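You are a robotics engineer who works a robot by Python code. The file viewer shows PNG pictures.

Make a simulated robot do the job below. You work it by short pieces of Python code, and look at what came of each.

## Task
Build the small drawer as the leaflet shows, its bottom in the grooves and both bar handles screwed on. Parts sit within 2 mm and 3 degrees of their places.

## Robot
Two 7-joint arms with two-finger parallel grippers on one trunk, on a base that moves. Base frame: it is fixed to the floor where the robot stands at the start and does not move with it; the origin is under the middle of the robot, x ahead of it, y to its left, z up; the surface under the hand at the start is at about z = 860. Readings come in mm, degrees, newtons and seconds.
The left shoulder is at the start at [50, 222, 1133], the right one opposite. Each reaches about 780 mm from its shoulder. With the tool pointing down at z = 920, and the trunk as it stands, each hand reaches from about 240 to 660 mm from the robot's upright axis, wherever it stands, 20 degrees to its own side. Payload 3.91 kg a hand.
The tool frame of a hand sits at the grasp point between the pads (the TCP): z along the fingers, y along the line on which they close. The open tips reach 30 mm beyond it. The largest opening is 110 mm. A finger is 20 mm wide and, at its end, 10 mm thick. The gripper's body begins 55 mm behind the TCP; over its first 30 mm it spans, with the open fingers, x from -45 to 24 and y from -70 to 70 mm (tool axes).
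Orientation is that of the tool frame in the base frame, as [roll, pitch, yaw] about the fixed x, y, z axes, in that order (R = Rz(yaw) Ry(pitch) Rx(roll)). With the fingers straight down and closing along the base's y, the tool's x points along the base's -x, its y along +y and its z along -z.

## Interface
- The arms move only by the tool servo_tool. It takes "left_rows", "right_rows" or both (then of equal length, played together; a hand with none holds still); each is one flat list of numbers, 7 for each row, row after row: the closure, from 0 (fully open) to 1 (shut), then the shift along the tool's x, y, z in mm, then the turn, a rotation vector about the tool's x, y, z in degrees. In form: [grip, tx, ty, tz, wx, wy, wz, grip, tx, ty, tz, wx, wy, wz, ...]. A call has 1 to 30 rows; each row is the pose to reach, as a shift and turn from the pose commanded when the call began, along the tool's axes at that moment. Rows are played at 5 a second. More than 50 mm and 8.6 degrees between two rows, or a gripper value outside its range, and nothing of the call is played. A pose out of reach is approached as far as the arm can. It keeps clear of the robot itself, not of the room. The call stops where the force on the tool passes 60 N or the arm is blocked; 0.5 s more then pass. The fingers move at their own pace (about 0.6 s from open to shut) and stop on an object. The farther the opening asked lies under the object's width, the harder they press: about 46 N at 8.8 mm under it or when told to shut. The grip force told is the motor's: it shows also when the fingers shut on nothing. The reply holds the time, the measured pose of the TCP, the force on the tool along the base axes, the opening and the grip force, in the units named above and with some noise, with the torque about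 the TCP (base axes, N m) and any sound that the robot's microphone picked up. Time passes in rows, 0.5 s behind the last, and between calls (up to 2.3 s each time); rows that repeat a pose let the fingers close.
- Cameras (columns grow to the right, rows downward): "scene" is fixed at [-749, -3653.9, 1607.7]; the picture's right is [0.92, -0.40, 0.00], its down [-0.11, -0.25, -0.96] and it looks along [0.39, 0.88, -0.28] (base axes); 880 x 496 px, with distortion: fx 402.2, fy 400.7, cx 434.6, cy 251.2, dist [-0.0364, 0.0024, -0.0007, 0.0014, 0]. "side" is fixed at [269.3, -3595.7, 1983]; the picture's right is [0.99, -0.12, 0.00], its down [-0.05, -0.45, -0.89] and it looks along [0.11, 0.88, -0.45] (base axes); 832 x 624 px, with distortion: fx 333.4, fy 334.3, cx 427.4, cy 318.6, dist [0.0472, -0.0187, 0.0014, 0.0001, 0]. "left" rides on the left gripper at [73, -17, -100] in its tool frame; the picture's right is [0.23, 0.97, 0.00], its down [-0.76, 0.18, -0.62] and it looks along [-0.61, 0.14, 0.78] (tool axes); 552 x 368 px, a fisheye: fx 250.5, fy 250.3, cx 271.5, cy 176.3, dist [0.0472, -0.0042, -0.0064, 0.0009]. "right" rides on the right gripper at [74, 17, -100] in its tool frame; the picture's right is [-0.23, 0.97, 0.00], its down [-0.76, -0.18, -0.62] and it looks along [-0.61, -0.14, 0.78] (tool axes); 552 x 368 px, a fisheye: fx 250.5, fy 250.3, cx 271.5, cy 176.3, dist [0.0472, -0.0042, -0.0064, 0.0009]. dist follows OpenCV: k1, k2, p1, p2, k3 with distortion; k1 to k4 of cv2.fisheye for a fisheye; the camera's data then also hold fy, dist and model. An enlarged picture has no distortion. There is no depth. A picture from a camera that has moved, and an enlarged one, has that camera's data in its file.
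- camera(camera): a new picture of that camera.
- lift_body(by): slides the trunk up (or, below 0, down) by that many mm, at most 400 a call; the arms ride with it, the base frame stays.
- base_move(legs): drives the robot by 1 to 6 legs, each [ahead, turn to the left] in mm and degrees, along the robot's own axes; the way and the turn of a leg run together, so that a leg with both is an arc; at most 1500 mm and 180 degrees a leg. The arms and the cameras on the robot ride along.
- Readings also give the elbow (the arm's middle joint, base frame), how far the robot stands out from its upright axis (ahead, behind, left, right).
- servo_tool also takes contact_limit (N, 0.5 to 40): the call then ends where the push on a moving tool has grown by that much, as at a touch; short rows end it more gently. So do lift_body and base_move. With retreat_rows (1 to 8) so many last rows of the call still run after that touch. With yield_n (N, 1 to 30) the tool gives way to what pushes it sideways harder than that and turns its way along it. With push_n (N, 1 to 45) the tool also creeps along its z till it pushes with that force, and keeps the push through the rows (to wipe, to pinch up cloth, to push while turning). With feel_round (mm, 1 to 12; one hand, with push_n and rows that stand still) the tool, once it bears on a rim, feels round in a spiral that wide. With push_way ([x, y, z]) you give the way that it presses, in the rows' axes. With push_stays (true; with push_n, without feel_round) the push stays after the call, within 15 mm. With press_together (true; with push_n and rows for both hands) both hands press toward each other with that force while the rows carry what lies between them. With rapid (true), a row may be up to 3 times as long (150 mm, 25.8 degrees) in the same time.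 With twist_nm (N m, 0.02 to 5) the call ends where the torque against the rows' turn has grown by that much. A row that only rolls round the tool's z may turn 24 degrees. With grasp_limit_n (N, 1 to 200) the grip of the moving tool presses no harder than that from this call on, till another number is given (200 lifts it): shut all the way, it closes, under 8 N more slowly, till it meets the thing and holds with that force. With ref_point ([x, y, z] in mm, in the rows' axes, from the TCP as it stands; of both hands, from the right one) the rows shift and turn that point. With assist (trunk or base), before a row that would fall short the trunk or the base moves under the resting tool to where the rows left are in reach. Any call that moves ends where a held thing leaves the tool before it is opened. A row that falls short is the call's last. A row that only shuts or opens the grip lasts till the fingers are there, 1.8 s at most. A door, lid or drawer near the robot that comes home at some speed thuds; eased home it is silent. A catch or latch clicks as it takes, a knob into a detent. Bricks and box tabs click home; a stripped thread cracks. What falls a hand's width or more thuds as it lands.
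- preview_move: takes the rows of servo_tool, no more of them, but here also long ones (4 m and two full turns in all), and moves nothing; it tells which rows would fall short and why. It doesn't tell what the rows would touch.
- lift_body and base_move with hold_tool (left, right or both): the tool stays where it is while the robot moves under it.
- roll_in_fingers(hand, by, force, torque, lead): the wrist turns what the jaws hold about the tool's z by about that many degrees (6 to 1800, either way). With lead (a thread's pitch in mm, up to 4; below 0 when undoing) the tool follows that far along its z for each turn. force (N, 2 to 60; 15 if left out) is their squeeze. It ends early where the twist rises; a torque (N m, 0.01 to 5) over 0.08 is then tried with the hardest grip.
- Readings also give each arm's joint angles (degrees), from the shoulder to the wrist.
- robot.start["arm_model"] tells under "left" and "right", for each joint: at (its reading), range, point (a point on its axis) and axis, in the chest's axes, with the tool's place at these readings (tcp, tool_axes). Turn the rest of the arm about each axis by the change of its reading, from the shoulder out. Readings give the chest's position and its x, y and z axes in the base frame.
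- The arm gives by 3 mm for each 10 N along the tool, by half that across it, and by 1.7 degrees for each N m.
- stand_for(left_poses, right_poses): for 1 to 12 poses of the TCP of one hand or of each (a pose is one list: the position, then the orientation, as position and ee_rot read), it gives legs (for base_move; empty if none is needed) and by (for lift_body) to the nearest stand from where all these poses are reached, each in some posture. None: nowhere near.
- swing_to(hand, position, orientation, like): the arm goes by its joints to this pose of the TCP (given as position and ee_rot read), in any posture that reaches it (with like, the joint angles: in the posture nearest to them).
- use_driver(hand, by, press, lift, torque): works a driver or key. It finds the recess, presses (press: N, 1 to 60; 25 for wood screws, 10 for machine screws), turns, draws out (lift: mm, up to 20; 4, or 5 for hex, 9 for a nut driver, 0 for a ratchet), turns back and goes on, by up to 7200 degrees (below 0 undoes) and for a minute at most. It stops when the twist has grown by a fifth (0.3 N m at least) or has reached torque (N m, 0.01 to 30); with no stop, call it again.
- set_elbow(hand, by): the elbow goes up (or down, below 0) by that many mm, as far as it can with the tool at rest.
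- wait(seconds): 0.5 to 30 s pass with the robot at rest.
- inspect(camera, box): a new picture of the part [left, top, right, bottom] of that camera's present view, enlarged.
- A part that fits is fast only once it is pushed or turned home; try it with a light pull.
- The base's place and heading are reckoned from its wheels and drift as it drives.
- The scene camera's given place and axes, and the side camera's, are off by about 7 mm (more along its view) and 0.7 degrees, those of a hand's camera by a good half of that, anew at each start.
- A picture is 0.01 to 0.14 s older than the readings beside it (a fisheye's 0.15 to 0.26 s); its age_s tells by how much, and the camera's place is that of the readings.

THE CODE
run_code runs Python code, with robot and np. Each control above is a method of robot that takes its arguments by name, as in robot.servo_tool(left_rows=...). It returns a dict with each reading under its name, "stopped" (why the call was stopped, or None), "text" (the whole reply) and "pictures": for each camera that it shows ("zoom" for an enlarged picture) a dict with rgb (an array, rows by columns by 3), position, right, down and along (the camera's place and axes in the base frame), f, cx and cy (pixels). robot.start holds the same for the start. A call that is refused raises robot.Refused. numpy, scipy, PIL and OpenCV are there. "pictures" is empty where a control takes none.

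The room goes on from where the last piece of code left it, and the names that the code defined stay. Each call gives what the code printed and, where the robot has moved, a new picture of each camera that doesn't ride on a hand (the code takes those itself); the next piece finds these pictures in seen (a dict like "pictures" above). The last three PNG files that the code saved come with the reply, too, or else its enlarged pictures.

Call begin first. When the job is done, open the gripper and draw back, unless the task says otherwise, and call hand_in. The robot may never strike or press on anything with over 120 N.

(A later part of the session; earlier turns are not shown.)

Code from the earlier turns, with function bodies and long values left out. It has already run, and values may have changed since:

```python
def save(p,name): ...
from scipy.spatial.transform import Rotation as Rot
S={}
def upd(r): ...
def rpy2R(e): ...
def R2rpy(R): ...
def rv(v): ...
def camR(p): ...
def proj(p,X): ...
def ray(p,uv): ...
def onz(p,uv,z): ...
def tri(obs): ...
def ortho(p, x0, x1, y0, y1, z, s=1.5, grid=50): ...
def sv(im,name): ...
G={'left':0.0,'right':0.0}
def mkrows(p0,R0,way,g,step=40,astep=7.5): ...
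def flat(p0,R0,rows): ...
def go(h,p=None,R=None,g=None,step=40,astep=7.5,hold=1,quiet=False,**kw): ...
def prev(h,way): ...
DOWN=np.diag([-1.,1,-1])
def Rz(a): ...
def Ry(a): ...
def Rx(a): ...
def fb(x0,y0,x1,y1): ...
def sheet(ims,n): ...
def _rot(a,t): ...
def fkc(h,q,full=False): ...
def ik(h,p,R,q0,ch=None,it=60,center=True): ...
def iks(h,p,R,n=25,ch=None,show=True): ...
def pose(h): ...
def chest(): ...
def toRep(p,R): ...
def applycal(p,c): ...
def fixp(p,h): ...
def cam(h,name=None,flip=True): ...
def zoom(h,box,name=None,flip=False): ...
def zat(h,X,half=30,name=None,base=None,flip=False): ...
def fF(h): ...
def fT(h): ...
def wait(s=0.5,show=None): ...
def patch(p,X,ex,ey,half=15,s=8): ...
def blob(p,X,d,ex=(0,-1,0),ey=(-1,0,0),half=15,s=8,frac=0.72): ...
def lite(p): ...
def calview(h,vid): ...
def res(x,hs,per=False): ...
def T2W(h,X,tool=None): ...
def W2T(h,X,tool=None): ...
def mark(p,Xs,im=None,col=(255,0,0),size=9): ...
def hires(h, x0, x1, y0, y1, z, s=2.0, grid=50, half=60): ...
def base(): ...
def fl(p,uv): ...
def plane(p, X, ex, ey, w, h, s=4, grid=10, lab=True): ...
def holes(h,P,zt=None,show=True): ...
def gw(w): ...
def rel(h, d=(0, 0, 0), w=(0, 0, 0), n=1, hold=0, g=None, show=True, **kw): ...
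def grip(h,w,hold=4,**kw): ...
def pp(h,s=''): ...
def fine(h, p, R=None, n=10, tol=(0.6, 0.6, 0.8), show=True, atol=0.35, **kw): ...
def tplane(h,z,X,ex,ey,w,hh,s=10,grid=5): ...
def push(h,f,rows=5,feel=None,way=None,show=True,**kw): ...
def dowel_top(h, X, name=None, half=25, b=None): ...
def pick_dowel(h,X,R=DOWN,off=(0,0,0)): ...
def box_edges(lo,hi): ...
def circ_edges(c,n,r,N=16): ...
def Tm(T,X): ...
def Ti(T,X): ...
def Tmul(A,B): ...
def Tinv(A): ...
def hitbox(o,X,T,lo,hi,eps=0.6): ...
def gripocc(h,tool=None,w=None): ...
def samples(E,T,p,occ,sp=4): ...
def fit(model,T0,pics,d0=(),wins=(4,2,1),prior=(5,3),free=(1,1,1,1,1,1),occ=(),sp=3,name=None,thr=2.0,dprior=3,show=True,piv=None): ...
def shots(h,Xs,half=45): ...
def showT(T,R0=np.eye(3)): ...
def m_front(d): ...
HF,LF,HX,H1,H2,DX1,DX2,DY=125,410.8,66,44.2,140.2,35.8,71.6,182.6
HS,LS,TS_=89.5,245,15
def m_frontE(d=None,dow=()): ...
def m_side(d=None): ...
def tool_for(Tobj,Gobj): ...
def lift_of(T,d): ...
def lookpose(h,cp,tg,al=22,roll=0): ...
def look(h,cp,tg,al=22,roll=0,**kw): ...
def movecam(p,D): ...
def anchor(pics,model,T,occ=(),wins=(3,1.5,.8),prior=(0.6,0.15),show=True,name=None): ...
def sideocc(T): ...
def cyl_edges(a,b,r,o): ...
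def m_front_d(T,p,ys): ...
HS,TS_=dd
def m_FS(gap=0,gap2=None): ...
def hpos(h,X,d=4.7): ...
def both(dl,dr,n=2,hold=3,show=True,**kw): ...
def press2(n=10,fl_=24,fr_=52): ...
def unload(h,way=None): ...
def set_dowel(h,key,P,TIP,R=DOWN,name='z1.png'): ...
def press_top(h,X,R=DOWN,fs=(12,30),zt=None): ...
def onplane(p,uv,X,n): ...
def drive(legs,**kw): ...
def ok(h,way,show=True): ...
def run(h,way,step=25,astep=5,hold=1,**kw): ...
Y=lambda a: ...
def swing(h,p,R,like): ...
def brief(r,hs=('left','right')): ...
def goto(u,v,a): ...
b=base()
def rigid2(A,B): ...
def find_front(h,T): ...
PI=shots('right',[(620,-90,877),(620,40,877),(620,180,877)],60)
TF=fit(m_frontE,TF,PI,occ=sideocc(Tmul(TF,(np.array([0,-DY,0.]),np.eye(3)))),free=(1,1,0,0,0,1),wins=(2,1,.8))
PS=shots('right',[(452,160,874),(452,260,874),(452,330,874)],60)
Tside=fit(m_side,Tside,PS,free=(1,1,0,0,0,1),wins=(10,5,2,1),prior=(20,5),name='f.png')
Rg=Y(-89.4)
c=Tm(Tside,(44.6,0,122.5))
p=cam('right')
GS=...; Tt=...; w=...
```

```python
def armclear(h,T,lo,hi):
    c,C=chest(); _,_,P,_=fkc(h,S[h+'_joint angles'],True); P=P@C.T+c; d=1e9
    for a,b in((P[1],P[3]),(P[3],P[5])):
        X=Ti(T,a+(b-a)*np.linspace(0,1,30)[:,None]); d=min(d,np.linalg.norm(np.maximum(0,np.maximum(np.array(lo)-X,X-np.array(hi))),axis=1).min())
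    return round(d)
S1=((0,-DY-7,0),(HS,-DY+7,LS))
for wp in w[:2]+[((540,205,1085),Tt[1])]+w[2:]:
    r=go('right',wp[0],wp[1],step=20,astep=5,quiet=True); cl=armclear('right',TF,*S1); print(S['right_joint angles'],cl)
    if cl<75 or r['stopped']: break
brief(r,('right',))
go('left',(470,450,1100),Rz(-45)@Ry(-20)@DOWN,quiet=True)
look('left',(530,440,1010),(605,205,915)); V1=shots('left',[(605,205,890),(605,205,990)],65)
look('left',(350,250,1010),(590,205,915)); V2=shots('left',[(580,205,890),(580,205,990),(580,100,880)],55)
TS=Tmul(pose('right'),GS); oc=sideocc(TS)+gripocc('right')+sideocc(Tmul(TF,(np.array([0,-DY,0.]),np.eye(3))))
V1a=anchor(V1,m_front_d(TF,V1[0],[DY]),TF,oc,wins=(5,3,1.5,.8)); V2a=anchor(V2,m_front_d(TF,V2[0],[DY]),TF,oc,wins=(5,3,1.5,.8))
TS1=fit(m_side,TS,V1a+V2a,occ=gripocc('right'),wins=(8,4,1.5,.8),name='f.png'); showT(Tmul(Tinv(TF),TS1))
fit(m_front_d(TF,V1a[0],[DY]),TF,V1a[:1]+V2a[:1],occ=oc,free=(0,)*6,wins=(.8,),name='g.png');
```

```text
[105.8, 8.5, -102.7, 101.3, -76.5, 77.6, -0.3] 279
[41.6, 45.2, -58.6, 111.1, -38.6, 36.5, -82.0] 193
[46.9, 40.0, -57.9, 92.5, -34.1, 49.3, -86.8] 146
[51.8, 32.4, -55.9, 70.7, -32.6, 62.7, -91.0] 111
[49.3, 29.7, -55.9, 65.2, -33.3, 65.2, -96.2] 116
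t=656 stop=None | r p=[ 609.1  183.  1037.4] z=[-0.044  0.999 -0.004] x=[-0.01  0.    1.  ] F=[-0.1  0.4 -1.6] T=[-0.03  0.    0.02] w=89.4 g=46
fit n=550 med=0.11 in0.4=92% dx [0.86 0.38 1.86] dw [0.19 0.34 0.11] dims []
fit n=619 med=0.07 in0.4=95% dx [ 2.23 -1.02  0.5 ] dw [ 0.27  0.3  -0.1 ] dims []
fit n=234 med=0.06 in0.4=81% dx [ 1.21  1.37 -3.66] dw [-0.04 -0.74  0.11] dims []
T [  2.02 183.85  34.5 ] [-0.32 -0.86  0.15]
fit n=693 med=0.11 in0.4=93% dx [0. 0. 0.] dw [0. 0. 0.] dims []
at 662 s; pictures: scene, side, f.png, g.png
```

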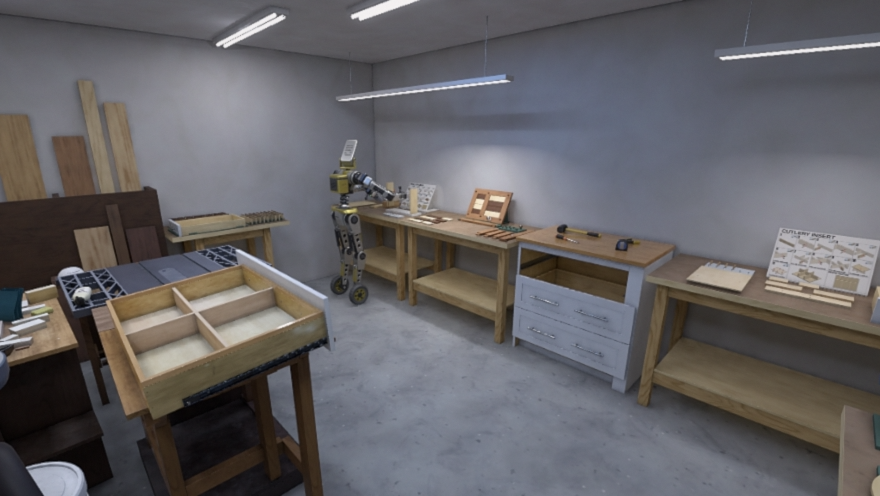

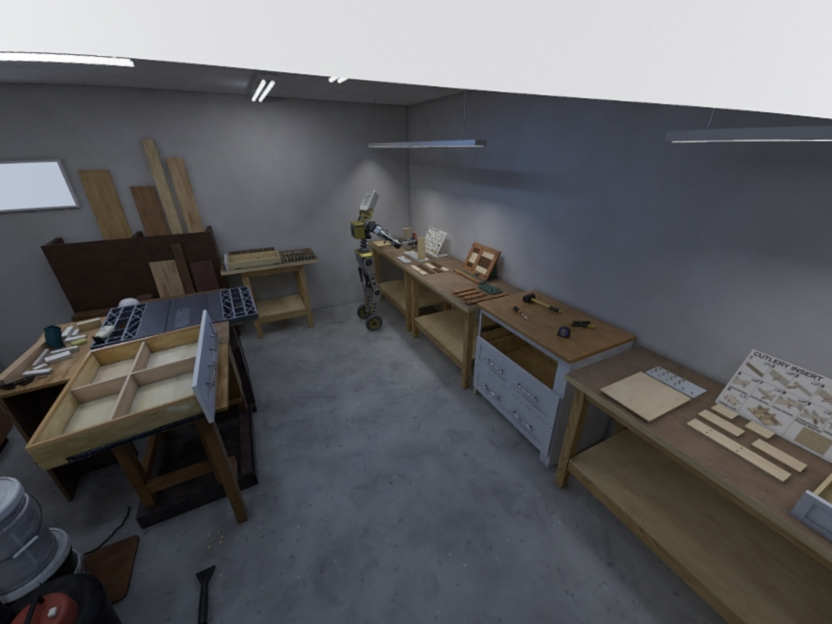

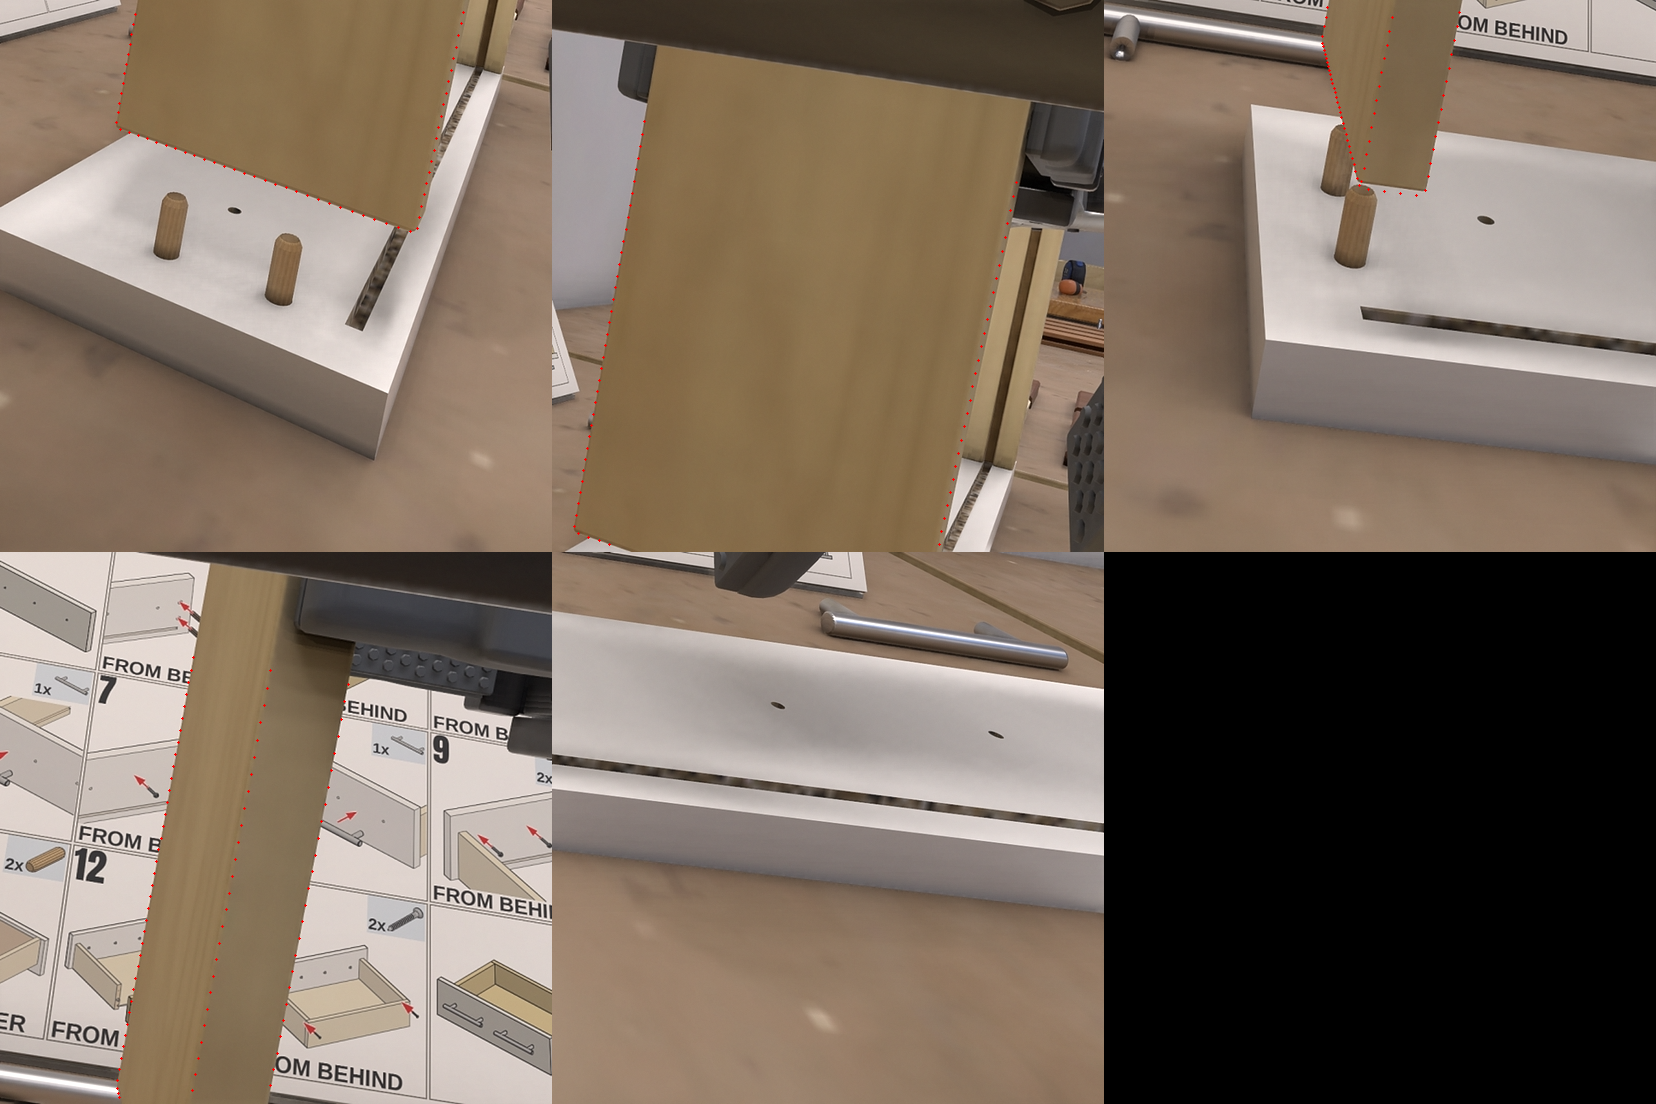

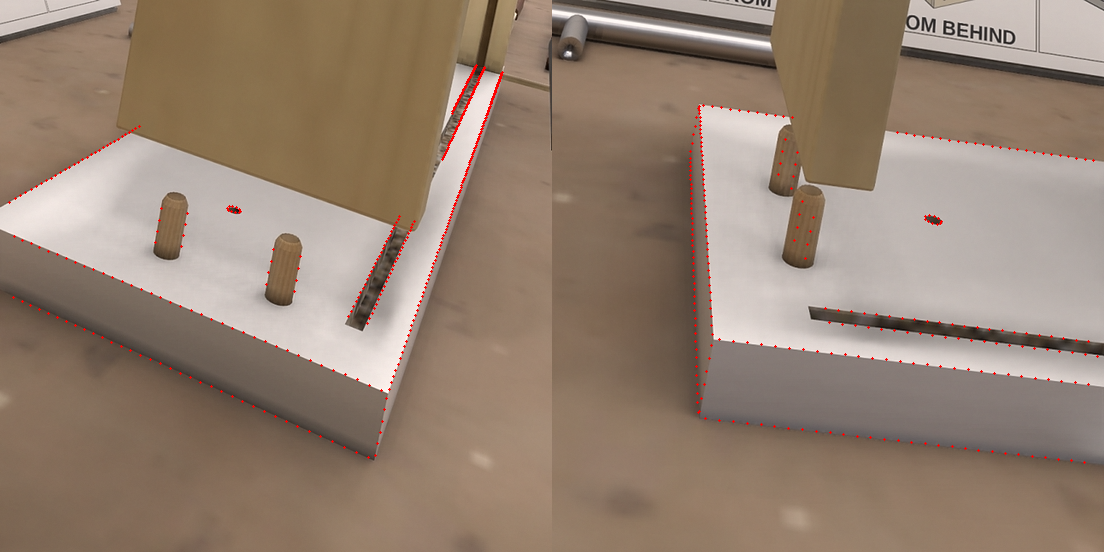

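```python
GS=Tmul(Tinv(pose('right')),TS1)
Tt=tool_for(Tmul(TF,(np.array([0,DY,21.]),np.eye(3))),GS)
fine('right',Tt[0],Tt[1],tol=(.7,.7,1.2))
TS=Tmul(pose('right'),GS); oc=sideocc(TS)+gripocc('right')
V2=shots('left',[(580,205,890),(580,205,990),(580,100,880)],55)
V2a=anchor(V2,m_front_d(TF,V2[0],[DY]),TF,oc)
TS1=fit(m_side,TS,V2a,occ=gripocc('right'),wins=(3,1.5,.8),prior=(0.7,0.2)); Trel=Tmul(Tinv(TF),TS1); showT(Trel)
if abs(Trel[0][1]-DY)<1.3 and abs(Trel[0][0])<1.5:
    push('right',10,rows=10,way=(0,0,-1)); showT(Tmul(Tinv(TF),Tmul(pose('right'),GS)))
sv(sheet([V2[0]['rgb'][::-1,::-1],zat('left',(580,205,890),55)['rgb'][::-1,::-1]],2),'f.png')
```

```text
tries 9 t=671 stop=None | r p=[ 608.8  180.1 1023. ] z=[-0.044  0.999 -0.003] x=[0.01 0.   1.  ] F=[ 0.2 -0.6 -2.3] T=[-0.05 -0.03 -0.02] w=89.4 g=46
fit n=596 med=0.06 in0.4=94% dx [ 2.11 -1.11  0.75] dw [0.23 0.29 0.  ] dims []
fit n=127 med=0.03 in0.4=93% dx [-0.28  1.07 -0.56] dw [-0.01 -0.08 -0.01] dims []
T [ -0.4  182.15  20.19] [-0.25 -0.05  0.04]
t=673 stop=None | r p=[ 607.7  180.6 1016. ] z=[-0.051  0.999  0.004] x=[ 0. -0.  1.] F=[-3.  -2.   7.8] T=[-0.11  0.01  0.16] w=89.4 g=46
T [ -0.61 182.15  13.63] [ 0.15 -0.34  0.45]
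at 673 s; pictures: scene, side, f.png
```

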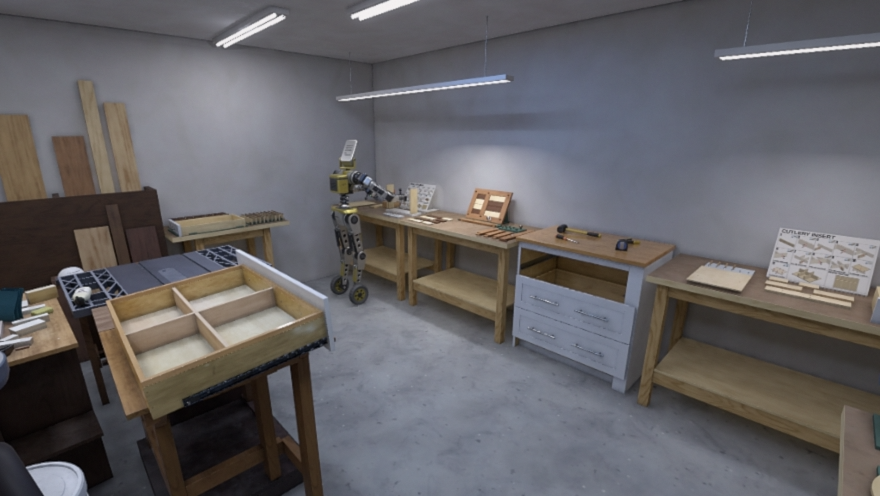

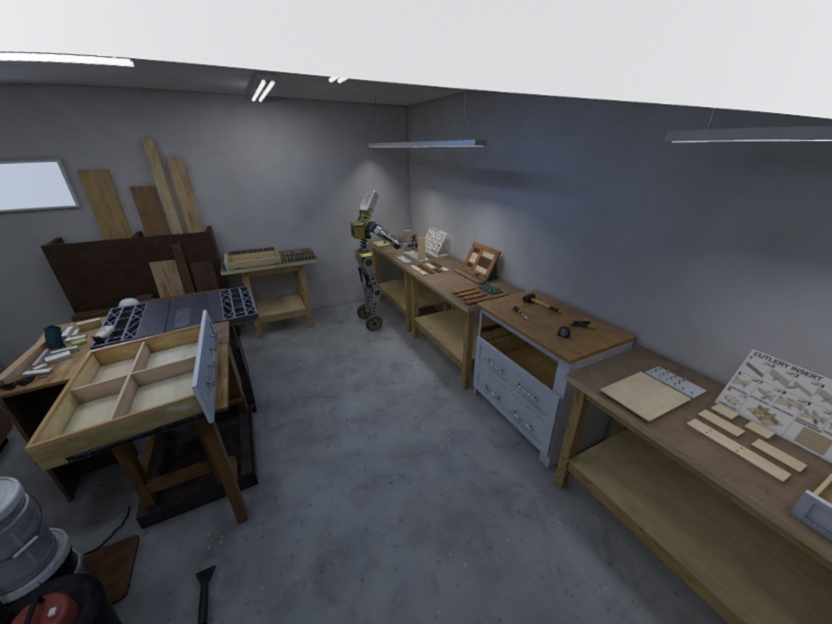

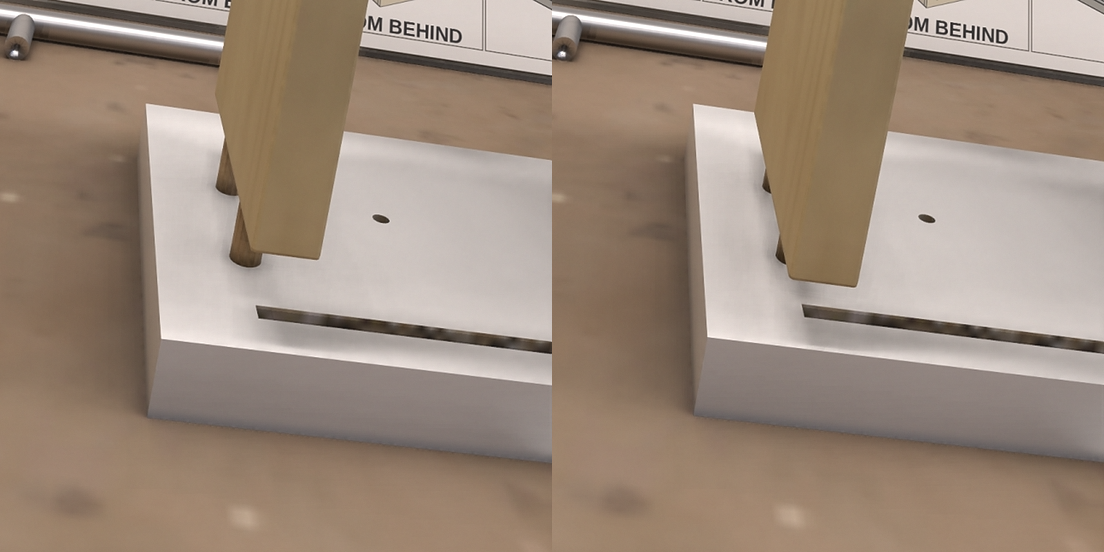

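```python
push('right',20,rows=10,way=(0,0,-1)); push('right',3,rows=8,way=(0,0,-1))
TS=Tmul(pose('right'),GS); showT(Tmul(Tinv(TF),TS)); top=Tm(TS,(53.7,0,LS)); print(top)
run('left',[((440,330,1100),Ry(-20)@DOWN),((460,300,1220),Y(-87.7)),(top+[0,0,62],Y(-87.7))],step=40,astep=7,hold=3); grip('left',8,show=False)
P=shots('left',[top-[0,0,10]],80)
TSx=fit(m_side,TS,P,prior=(2,1),wins=(4,2,1),free=(1,1,0,0,0,1),name='f.png',piv=top); print(Tm(TSx,(53.7,0,LS)))
```

```text
t=675 stop=None | r p=[ 607.2  181.7 1011.9] z=[-0.051  0.999  0.019] x=[ 0.   -0.02  1.  ] F=[-3.  -1.2 16.8] T=[0.16 0.08 0.06] w=89.4 g=46
t=677 stop=None | r p=[ 607.3  182.2 1012.1] z=[-0.049  0.999  0.01 ] x=[ 0.   -0.01  1.  ] F=[-0.3  2.2  0.6] T=[ 0.41 -0.15  0.17] w=89.4 g=46
T [ -0.81 184.56   9.86] [ 0.51 -0.38  0.35]
[ 611.61  207.51 1131.8 ]
t=684 stop=None | l p=[ 612.9  209.3 1190.3] z=[ 0.002  0.002 -1.   ] x=[-0.04  1.    0.  ] F=[-0.2  0.2  0.5] T=[-0.    0.02 -0.05] w=109.3 g=0
[105.2, -3.4, -87.2, 47.7, 100.1, -101.6, -36.4]
fit n=189 med=0.28 in0.4=60% dx [ 2.9  -1.67  0.  ] dw [ 0.    0.   -0.21] dims []
[ 614.51  205.83 1131.8 ]
at 686 s; pictures: scene, side, f.png
```

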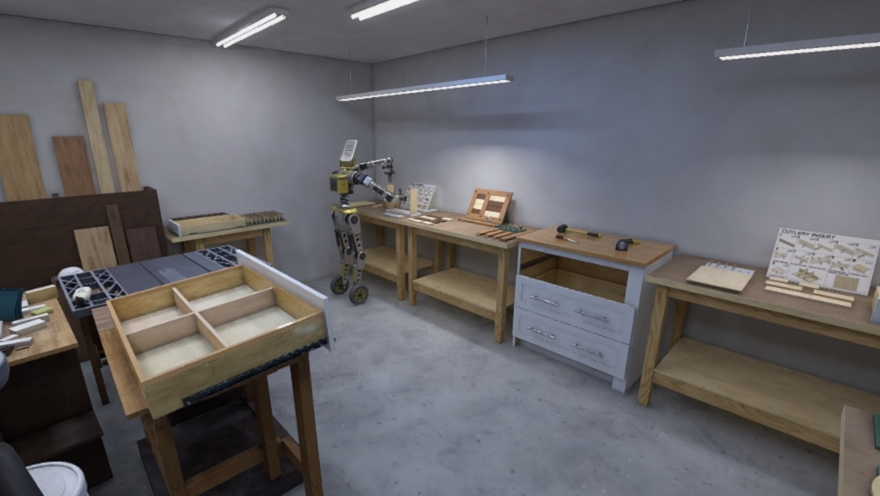

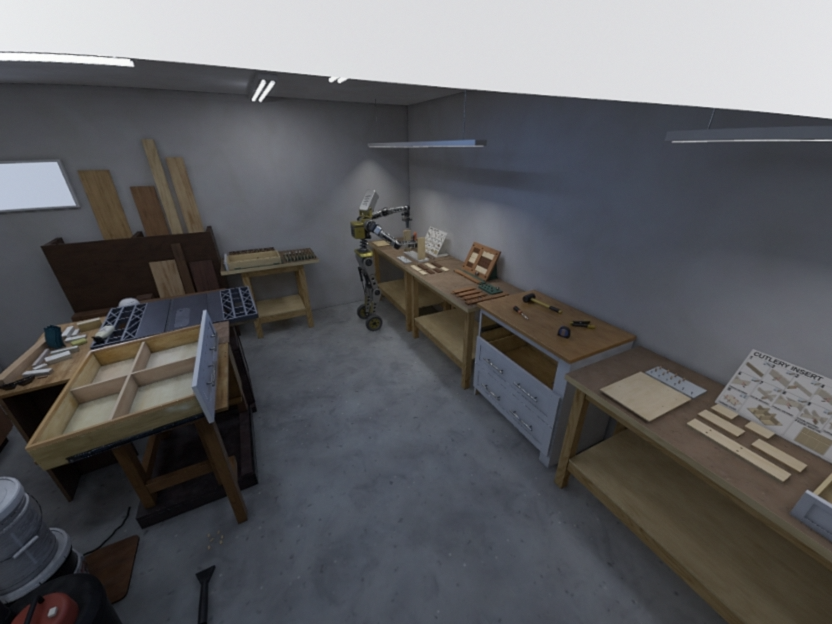

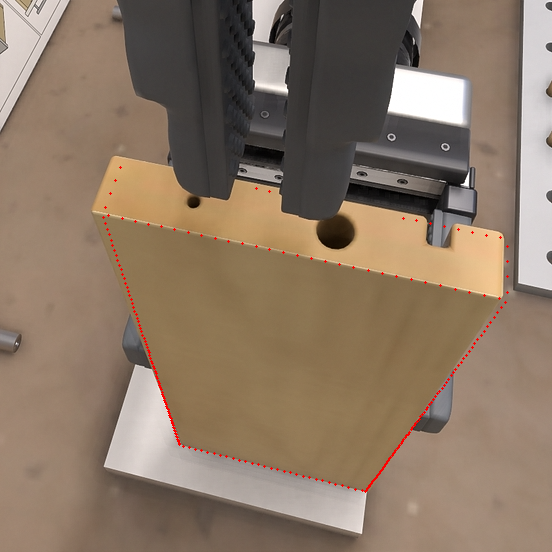

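```python
fine('left',(615,207,1175),Y(-87.7),tol=(1.5,1,2))
rel('left',(0,0,-20),n=8,contact_limit=3)
push('left',25,rows=10); push('left',44,rows=12)
def press2(top,hold_,n=10,fh=26,ft=52):
    for i in range(n):
        FH_,FT=fF(hold_),fF(top)
        dh=np.array([np.clip(FH_[0]*0.1,-1,1),np.clip(FH_[1]*0.2,-1,1),-np.clip((fh-FH_[2])*0.2,-1,2.5)])
        dt=np.array([np.clip(FT[0]*0.1,-1,1),np.clip(FT[1]*0.15,-1,1),-np.clip((ft-FT[2])*0.3,-1,2.5)])
        r=both(dh,dt) if hold_=='left' else both(dt,dh)
        if r['stopped']: break
press2('left','right',16,fh=32)
```

```text
tries 3 t=689 stop=None | l p=[ 614.   206.  1176.6] z=[ 0.003  0.    -1.   ] x=[-0.04  1.    0.  ] F=[-0.2  0.1  0.3] T=[-0.01  0.03 -0.01] w=8.2 g=0
t=691 stop=w 7 (left hand): the force on the tool changed by as much as was asked | l p=[ 615.   206.1 1164.9] z=[ 0.003  0.    -1.   ] x=[-0.04  1.    0.  ] F=[ 0.9 -0.5  0.7] T=[-0.01  0.05  0.01] w=8.2 g=0
t=693 stop=None | l p=[ 611.8  207.6 1164.1] z=[ 0.005 -0.003 -1.   ] x=[-0.04  1.   -0.  ] F=[-0.5  0.5 24. ] T=[ 0.08  0.15 -0.01] w=8.1 g=1
t=696 stop=None | l p=[ 612.5  206.5 1161.6] z=[ 0.013 -0.008 -1.   ] x=[-0.04  1.   -0.01] F=[-1.9 -0.3 44.3] T=[0.11 0.28 0.07] w=8.1 g=0
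None L [ 612.2  206.5 1159.9] [-0.6 -0.6 44.6] R [ 606.2  181.3 1010.2] [ 4.3  2.2 -7.2]
None L [ 612.8  206.2 1159.6] [-0.5  2.2 48.4] R [ 605.6  181.5 1010.2] [ 2.5 -1.9 -8.6]
None L [ 612.3  205.5 1159.9] [ 0.9  0.5 50.1] R [ 606.2  181.7 1008.4] [ 2.  -1.7 -5.7]
None L [ 612.5  206.5 1159.9] [ 0.1 -0.1 50.5] R [ 606.3  182.2 1008. ] [ 1.6 -2.5 -2.9]
None L [ 611.9  205.7 1157.1] [ 2.2  0.1 47.6] R [ 607.3  181.1 1006.4] [-1.  -2.6  4.6]
None L [ 612.   206.3 1157.4] [ 0.9 -0.2 47.6] R [ 606.8  181.9 1005.2] [-2.1 -2.2  6.4]
None L [ 611.8  205.9 1155.4] [ 2.6 -0.3 50.9] R [ 607.3  182.  1005.6] [-0.1 -0.4  9.6]
None L [ 611.9  206.1 1155.1] [ 3. -1. 48.] R [ 607.3  182.1 1005.1] [-1.  -0.1 12.5]
None L [ 611.   206.2 1156. ] [ 2.  -0.6 48.9] R [ 605.7  180.7 1002.5] [-0.2 -0.2 16.2]
None L [ 611.8  207.  1154.4] [ 1.5  0.1 50.3] R [ 606.8  182.8 1002.4] [ 0.2 -0.5 17.4]
None L [ 612.2  207.1 1154. ] [ 0.5  1.  48.4] R [ 606.4  181.3 1002.4] [-2.2 -1.2 22.2]
None L [ 611.5  207.  1153.1] [ 2.4 -0.1 49.4] R [ 605.9  181.5 1001.6] [-2.7 -2.5 23.7]
None L [ 611.9  207.1 1152.8] [ 2.6 -1.3 49.8] R [ 607.1  182.6 1001. ] [-0.4  1.  22.9]
None L [ 611.6  206.5 1152.9] [ 2.8 -0.8 51.3] R [ 607.2  182.6 1000.6] [-0.2  0.2 25. ]
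None L [ 611.9  206.6 1152.9] [ 3.7 -0.8 54.4] R [605.8 182.7 999.4] [ 0.2  0.3 27.1]
None L [ 612.   206.6 1152.9] [ 2.  -0.2 49.5] R [605.9 182.8 998.9] [ 1.4  1.1 27.5]
at 713 s; pictures: scene, side
```

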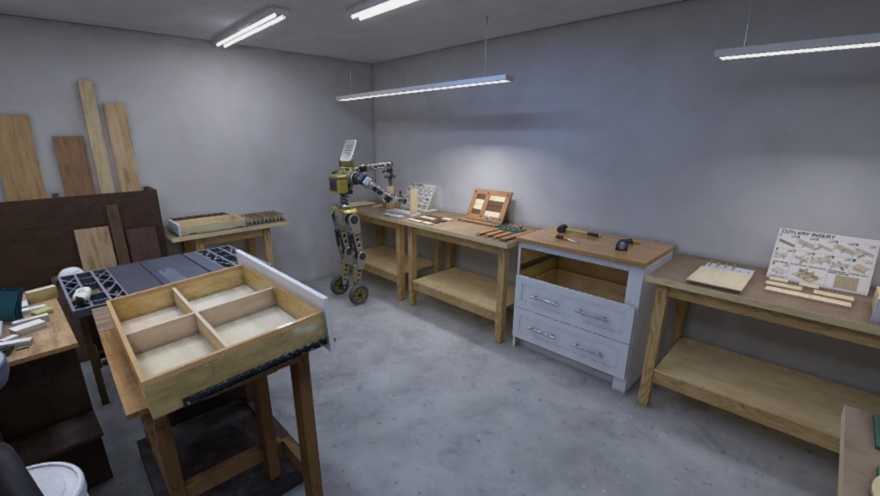

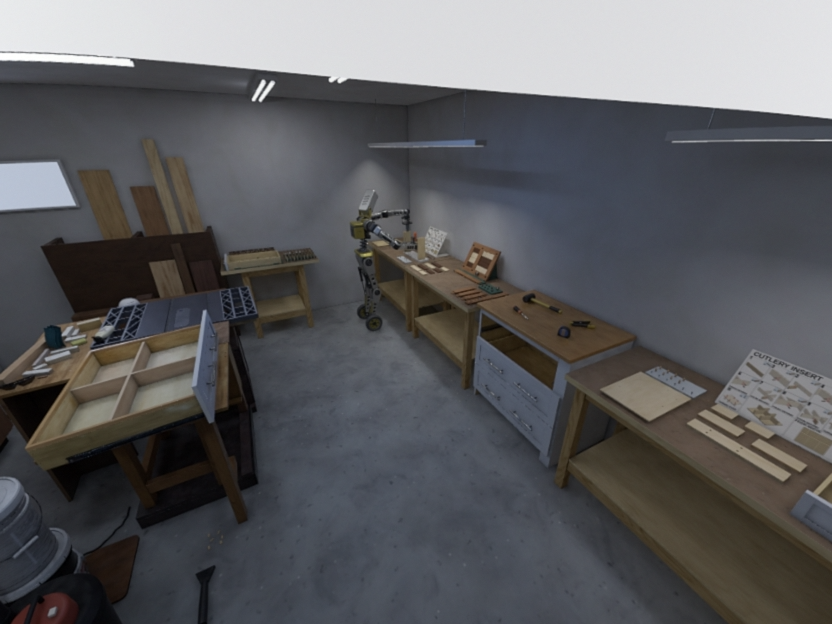

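```python
push('right',1,rows=12,way=(0,0,-1)); grip('right',110)
push('left',20,rows=8,show=False); push('left',1,rows=10); rel('left',(0,0,45),n=4,hold=1)
go('right',(607,150,1015),step=15,quiet=True); print(armclear('right',TF,*S1))
go('right',(470,150,1030),step=25,quiet=True)
run('left',[((480,330,1210),Y(-45)),((470,400,1100),Rz(-45)@Ry(-20)@DOWN)],step=40,astep=7)
run('right',[((420,50,1100),Rz(40)@Ry(-30)@DOWN)],step=40,astep=7)
look('left',(480,400,960),(605,205,885)); zat('left',(605,205,885),45,'z1.png',flip=True);
```

```text
t=716 stop=None | r p=[605.6 182.5 999.7] z=[-0.037  0.999  0.01 ] x=[-0.   -0.01  1.  ] F=[ 7.3  3.  -3.4] T=[ 0.18 -0.12  0.38] w=89.5 g=46
t=719 stop=None | r p=[ 609.1  180.8 1001. ] z=[-0.045  0.999  0.01 ] x=[-0.   -0.01  1.  ] F=[-0.   0.8 -0.6] T=[-0.02  0.02  0.02] w=109.7 g=0
t=723 stop=None | l p=[ 616.1  206.5 1152.7] z=[ 0.    -0.002 -1.   ] x=[-0.04  1.   -0.  ] F=[ 0.3 -0.1  2.2] T=[-0.02  0.02  0.  ] w=8.3 g=0
t=724 stop=None | l p=[ 615.4  206.7 1197.7] z=[ 0.    -0.002 -1.   ] x=[-0.04  1.   -0.  ] F=[0.2 0.2 0.2] T=[ 0.01 -0.01 -0.01] w=8.3 g=0
93
t=731 stop=None | l p=[ 469.3  398.1 1100.3] z=[ 0.246 -0.249 -0.937] x=[-0.66  0.66 -0.35] F=[-0.8  0.7  1. ] T=[0.03 0.03 0.03] w=8.3 g=0
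[97.4, 60.8, -89.1, 129.0, 89.5, -74.5, 23.2]
t=737 stop=None | r p=[ 423.3   55.7 1097.8] z=[ 0.321  0.338 -0.885] x=[-0.73 -0.51 -0.46] F=[-0.6  0.   0.7] T=[-0.01 -0.03 -0.02] w=109.7 g=0
   right hand out of reach, approached as far as the arm can: row 23 (row 23: joint 4 at its end (1 is at the shoulder); short by 5.0 mm and 6.0 degrees)
[60.5, 69.8, -49.9, 143.8, -97.8, 79.9, -144.9]
at 739 s; pictures: scene, side, z1.png
```

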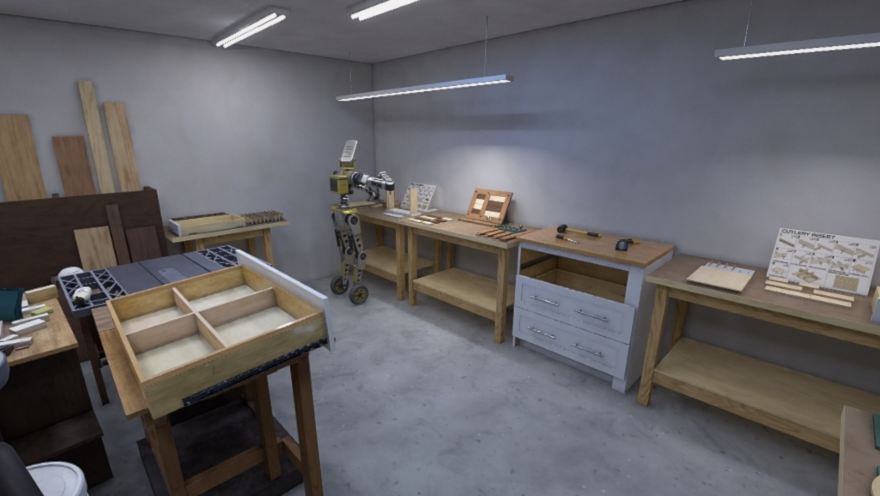

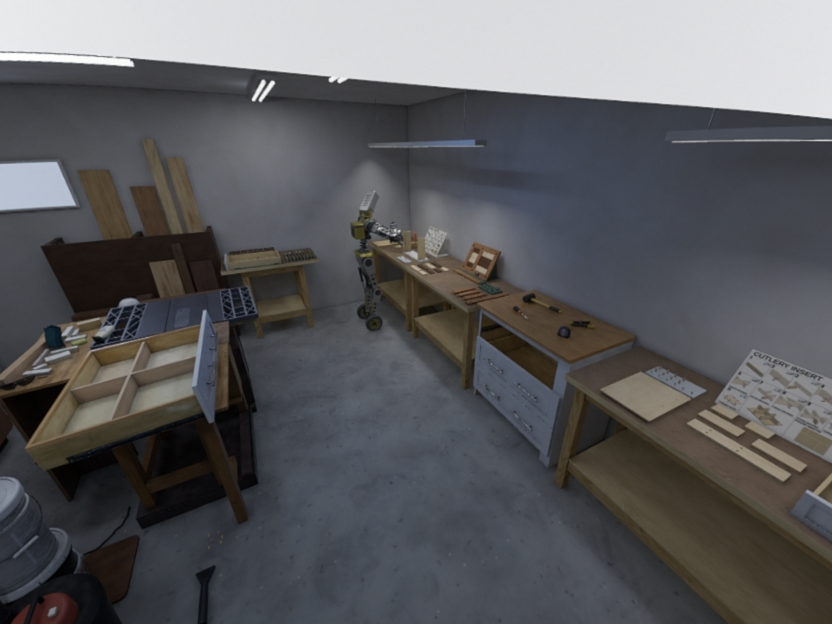

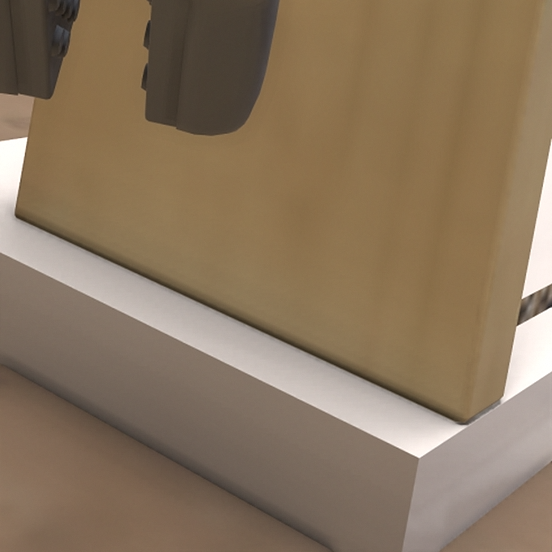

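```python
run('left',[((470,400,1100),Rz(-30)@Ry(-20)@DOWN),((500,300,1210),DOWN)],step=40,astep=7)
run('right',[((480,0,1150),Ry(-10)@DOWN),((500,-100,1220),DOWN)],step=40,astep=7)
G['left']=G['right']=gw(50)
go('left',(612,207,1190),Y(2.3),hold=3,quiet=True); go('right',(628,-158,1190),Y(2.3),hold=3,quiet=True)
def m_top(d=None):
    return [e for e in m_side() if e[0][2]>1 and e[1][2]>1]+circ_edges((35.7,0,LS),(0,0,1),4,12)+circ_edges((68,0,LS),(0,0,1),1.5,8)
TOPS={}; ims=[]
for h,y in (('left',DY),('right',-DY)):
    T0=Tmul(TF,(np.array([0,y,0.]),np.eye(3))); P=shots(h,[Tm(T0,(45,0,LS))],60)
    T1=fit(m_top,T0,P,free=(1,1,0,0,0,1),wins=(6,3,1.5,.8),prior=(10,3),sp=2,piv=Tm(T0,(45,0,LS)),name='f_%s.png'%h); TOPS[h]=T1; showT(T1)
```

```text
t=743 stop=None | l p=[ 502.1  298.  1210.5] z=[-0.007  0.002 -1.   ] x=[-1.    0.01  0.01] F=[0.8 0.1 0.2] T=[-0.03 -0.01  0.  ] w=8.3 g=0
[108.1, 24.1, -82.3, 94.2, 108.4, -103.6, 72.2]
t=746 stop=None | r p=[ 499.4  -99.1 1219.8] z=[ 0.002 -0.002 -1.   ] x=[-1. -0. -0.] F=[-0.6  0.4 -0.5] T=[0.02 0.   0.02] w=109.7 g=0
[107.7, 64.5, -80.1, 99.9, -77.1, 113.9, -140.2]
fit n=104 med=0.35 in0.4=57% dx [1.33 0.28 0.  ] dw [ 0.    0.   -1.15] dims []
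T [561.68 206.57 876.6 ] [0.   0.   1.11]
fit n=115 med=0.16 in0.4=73% dx [ 0.46 -0.82  0.  ] dw [0.   0.   0.02] dims []
T [ 575.25 -160.36  876.6 ] [0.   0.   2.28]
at 749 s; pictures: scene, side, f_left.png, f_right.png
```

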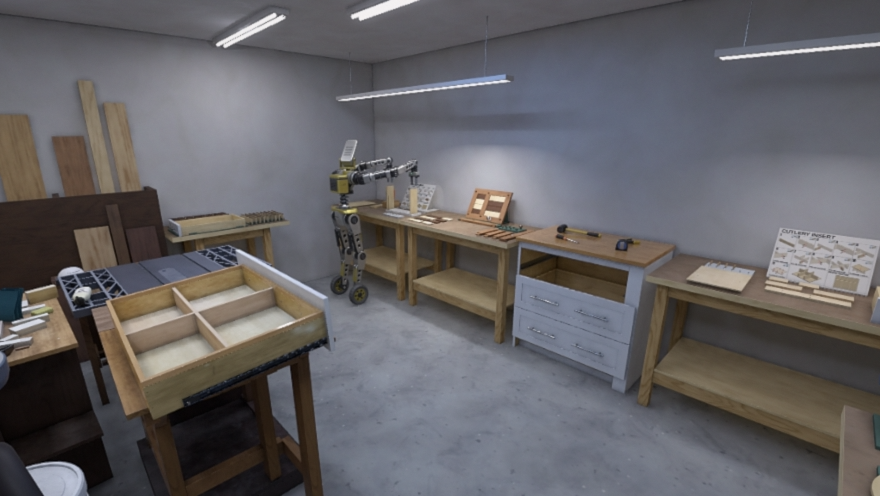

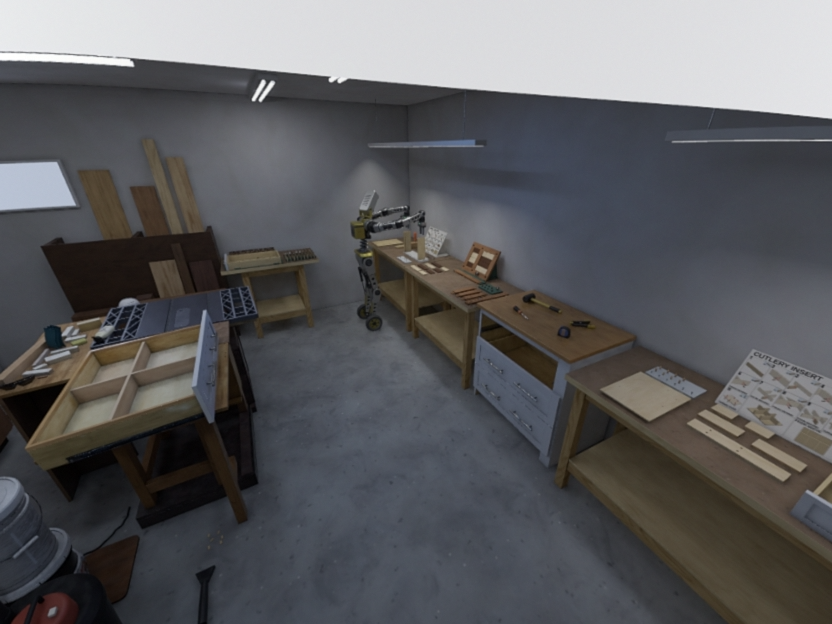

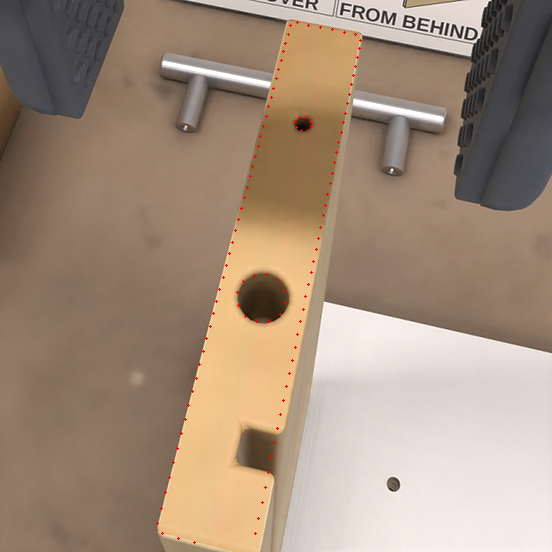

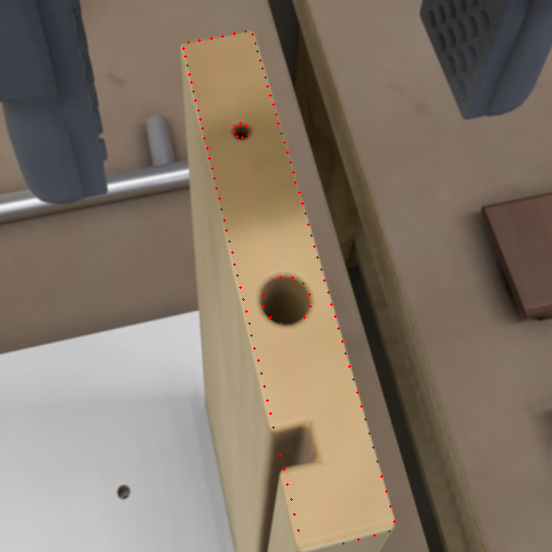

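```python
TS_=14.7
def rows2(path,hold=1):
    # path: list of {h:(p,R)}; rows relative to the measured poses now
    out={}
    for h in path[0]:
        p0,R0=pose(h); rr=[(w[h][0],w[h][1],G[h]) for w in path]; rr+=[rr[-1]]*hold; out[h+'_rows']=flat(p0,R0,rr)
    return out
def carry(T0,T1,GR,step=12,astep=3,piv=(0,0,0),test=False,**kw):
    piv=np.array(piv,float); a,b=Tm(T0,piv),Tm(T1,piv); d=Rot.from_matrix(T1[1]@T0[1].T).as_rotvec()
    n=int(np.clip(max(np.linalg.norm(b-a)/step,np.degrees(np.linalg.norm(d))/astep),2,28)); path=[]
    for i in range(1,n+1):
        s=i/n; s=0.5*s+0.5*(3*s*s-2*s**3); R=Rot.from_rotvec(d*s).as_matrix()@T0[1]; T=(a+(b-a)*s-R@piv,R)
        D=Tmul(T,Tinv(T0)); path.append({h:Tmul(D,pose(h)) for h in GR})
    t=robot.preview_move(**rows2(path))['text']
    if test or 'every row' not in t: print(t); return None
    r=upd(robot.servo_tool(**rows2(path),**kw)); brief(r,GR); return r
fine('left',Tm(TOPS['left'],(55,0,232))-Y(2.3)@[0,1.1,0],Y(2.3),tol=(2,0.8,2))
fine('right',Tm(TOPS['right'],(55,0,232))-Y(2.3)@[0,-1.5,0],Y(2.3),tol=(2,0.8,2))
G['left']=G['right']=1.0; both((0,0,0),(0,0,0),n=1,hold=5); brief(wait())
TU=(np.array([568.5,23.1,876.6]),Rz(2.15)); BOTH=('left','right')
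GU={h:Tmul(Tinv(pose(h)),TU) for h in BOTH}
T1=lift_of(TU,(0,0,15)); carry(TU,T1,BOTH,step=3); brief(wait(1))
zoom('side',[380,215,450,275],'z2.png');
```

```text
tries 2 t=751 stop=None | l p=[ 616.2  206.2 1107.6] z=[-0.     0.002 -1.   ] x=[-1.   -0.04  0.  ] F=[-0.3  0.7 -0.6] T=[-0.02  0.02 -0.01] w=49.6 g=0
tries 1 t=753 stop=None | r p=[ 630.4 -155.9 1107.6] z=[-0.004  0.002 -1.   ] x=[-1.   -0.04  0.  ] F=[0.7 0.5 0.2] T=[-0.02 -0.02  0.01] w=50.1 g=0
None L [ 616.7  206.3 1107.2] [-0.6  1.7  0.1] R [ 631.3 -157.5 1108.4] [ 0.1 -3.2  0.1]
t=755 stop=None | l p=[ 616.7  206.3 1107.2] z=[-0.002  0.003 -1.   ] x=[-1.   -0.04  0.  ] F=[-0.2  2.6  0.5] T=[ 0.02  0.02 -0.02] w=14.8 g=46 | r p=[ 631.3 -157.5 1108.4] z=[-0.003 -0.    -1.   ] x=[-1.   -0.04  0.  ] F=[ 0.7 -2.2  1.2] T=[-0.07  0.01 -0.01] w=14.4 g=46
t=757 stop=None | l p=[ 616.8  208.4 1120.7] z=[-0.005 -0.005 -1.   ] x=[-1.   -0.04  0.01] F=[-0.5 -0.2 -3.1] T=[-0.18  0.04 -0.09] w=14.8 g=46 | r p=[ 630.5 -157.2 1124.3] z=[-0.005 -0.002 -1.   ] x=[-1.   -0.04  0.01] F=[ 0.7 -0.7 -6.5] T=[-0.18 -0.03 -0.12] w=14.4 g=46
t=758 stop=None | l p=[ 616.9  208.2 1121.2] z=[-0.005 -0.005 -1.   ] x=[-1.   -0.04  0.01] F=[-0.6  0.4 -5. ] T=[-0.15 -0.01 -0.05] w=14.8 g=46 | r p=[ 630.7 -157.4 1124.8] z=[-0.005 -0.002 -1.   ] x=[-1.   -0.04  0.01] F=[ 1.5  0.1 -6.5] T=[-0.15  0.01 -0.08] w=14.4 g=46
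at 758 s; pictures: scene, side, z2.png
```

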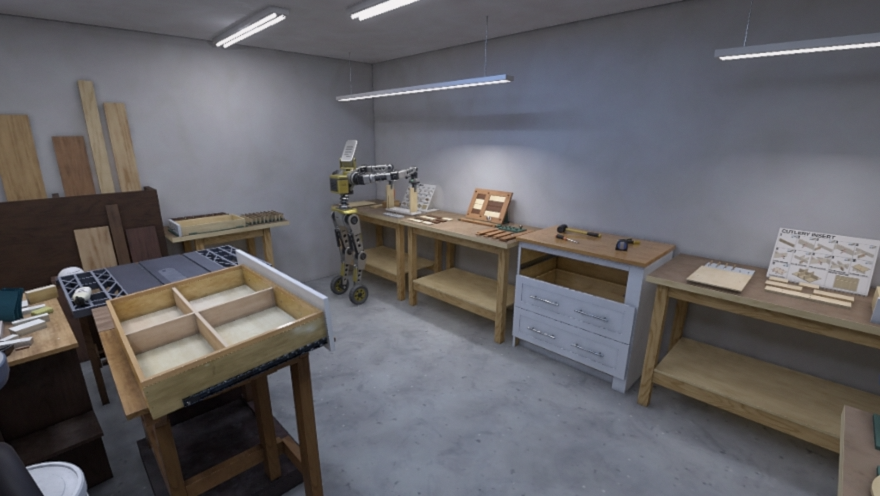

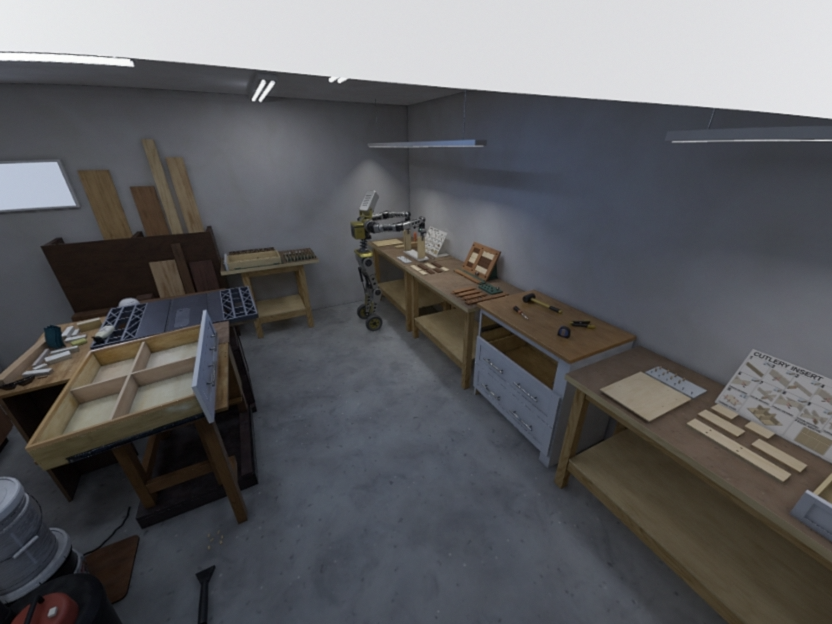

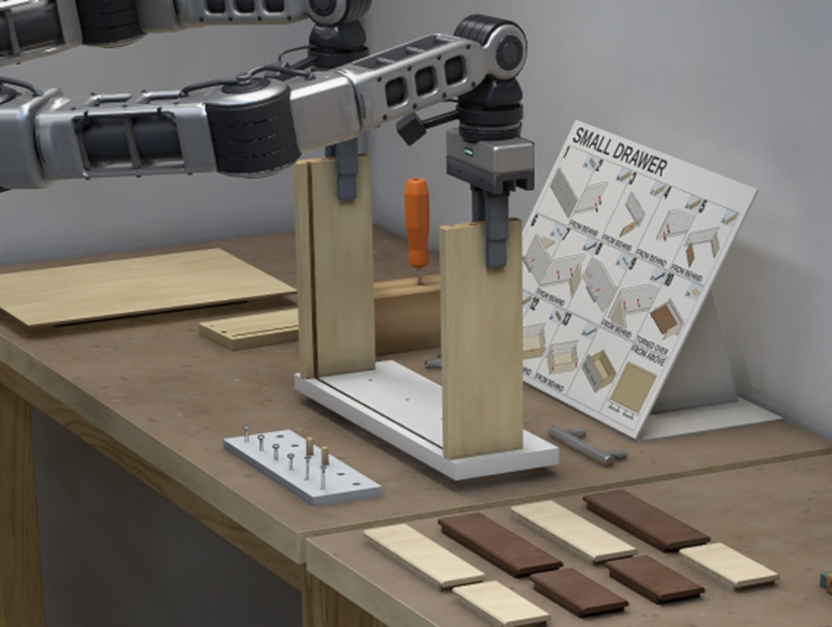

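```python
T2=lift_of(TU,(0,0,58)); r=carry(T1,T2,BOTH,step=8)
T3=(np.array([500,130,934.6]),Rz(1.0)); r=r and carry(T2,T3,BOTH)
T4=(np.array([405,335,934.6]),Rz(0)); r=r and carry(T3,T4,BOTH)
if r and not r['stopped']:
    T5=(np.array([405,335,886]),Rz(0)); carry(T4,T5,BOTH,step=8)
    both((0,0,-16),(0,0,-16),n=8,hold=0,contact_limit=5)
zoom('side',[370,215,440,275],'z2.png'); brief(wait())
```

```text
t=760 stop=None | l p=[ 617.5  206.7 1163.8] z=[-0.002 -0.    -1.   ] x=[-1.   -0.04  0.  ] F=[-0.2  1.1 -5.1] T=[-0.01 -0.1  -0.04] w=14.8 g=46 | r p=[ 630.3 -157.3 1165.5] z=[-0.003 -0.    -1.   ] x=[-1.   -0.04  0.  ] F=[ 0.5 -0.9 -5.7] T=[-0.11  0.06 -0.09] w=14.4 g=46
t=762 stop=None | l p=[ 552.   313.8 1165.1] z=[ 0. -0. -1.] x=[-1.   -0.02  0.  ] F=[-1.5  2.  -3.6] T=[-0.09 -0.07 -0.17] w=14.8 g=46 | r p=[ 557.7  -52.2 1167.6] z=[-0.002 -0.002 -1.   ] x=[-1.   -0.02  0.  ] F=[ 0.2 -1.1 -6. ] T=[-0.28  0.11 -0.13] w=14.4 g=46
t=766 stop=None | l p=[ 459.1  517.5 1164.7] z=[-0.005 -0.    -1.   ] x=[-1.   -0.01  0.01] F=[-0.6  3.4 -4. ] T=[-0.02 -0.02 -0.12] w=14.8 g=46 | r p=[ 460.6  153.4 1166. ] z=[-0.003 -0.002 -1.   ] x=[-1.   -0.01  0.  ] F=[ 0.8 -2.5 -6.6] T=[-0.36  0.03 -0.03] w=14.4 g=46
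t=768 stop=None | l p=[ 459.4  516.9 1116.9] z=[-0.005 -0.    -1.   ] x=[-1.   -0.01  0.01] F=[ 0.8  2.2 -4. ] T=[-0.02  0.01 -0.06] w=14.8 g=46 | r p=[ 459.9  151.7 1118.3] z=[-0.002 -0.    -1.   ] x=[-1.   -0.01  0.  ] F=[ 0.1 -1.8 -5.9] T=[-0.26 -0.01 -0.04] w=14.4 g=46
stopped in row 7 (left hand): the force on the tool changed by as much as was asked; the commanded pose now lies on the row's line, as far along as the tool got L [ 459.2  517.6 1107.6] [-1.1  1.5 -3.8] R [ 459.6  151.5 1110. ] [-0.5 -1.5 -6.3]
t=770 stop=None | l p=[ 458.9  517.2 1107.4] z=[-0.002  0.002 -1.   ] x=[-1.   -0.01  0.  ] F=[-0.9  3.1 -2.9] T=[ 0.02 -0.02 -0.08] w=14.8 g=46 | r p=[ 459.5  151.5 1109.9] z=[-0.003 -0.    -1.   ] x=[-1. -0.  0.] F=[ 1.1 -2.1 -5.7] T=[-0.27 -0.03 -0.11] w=14.4 g=46
at 770 s; pictures: scene, side, z2.png
```

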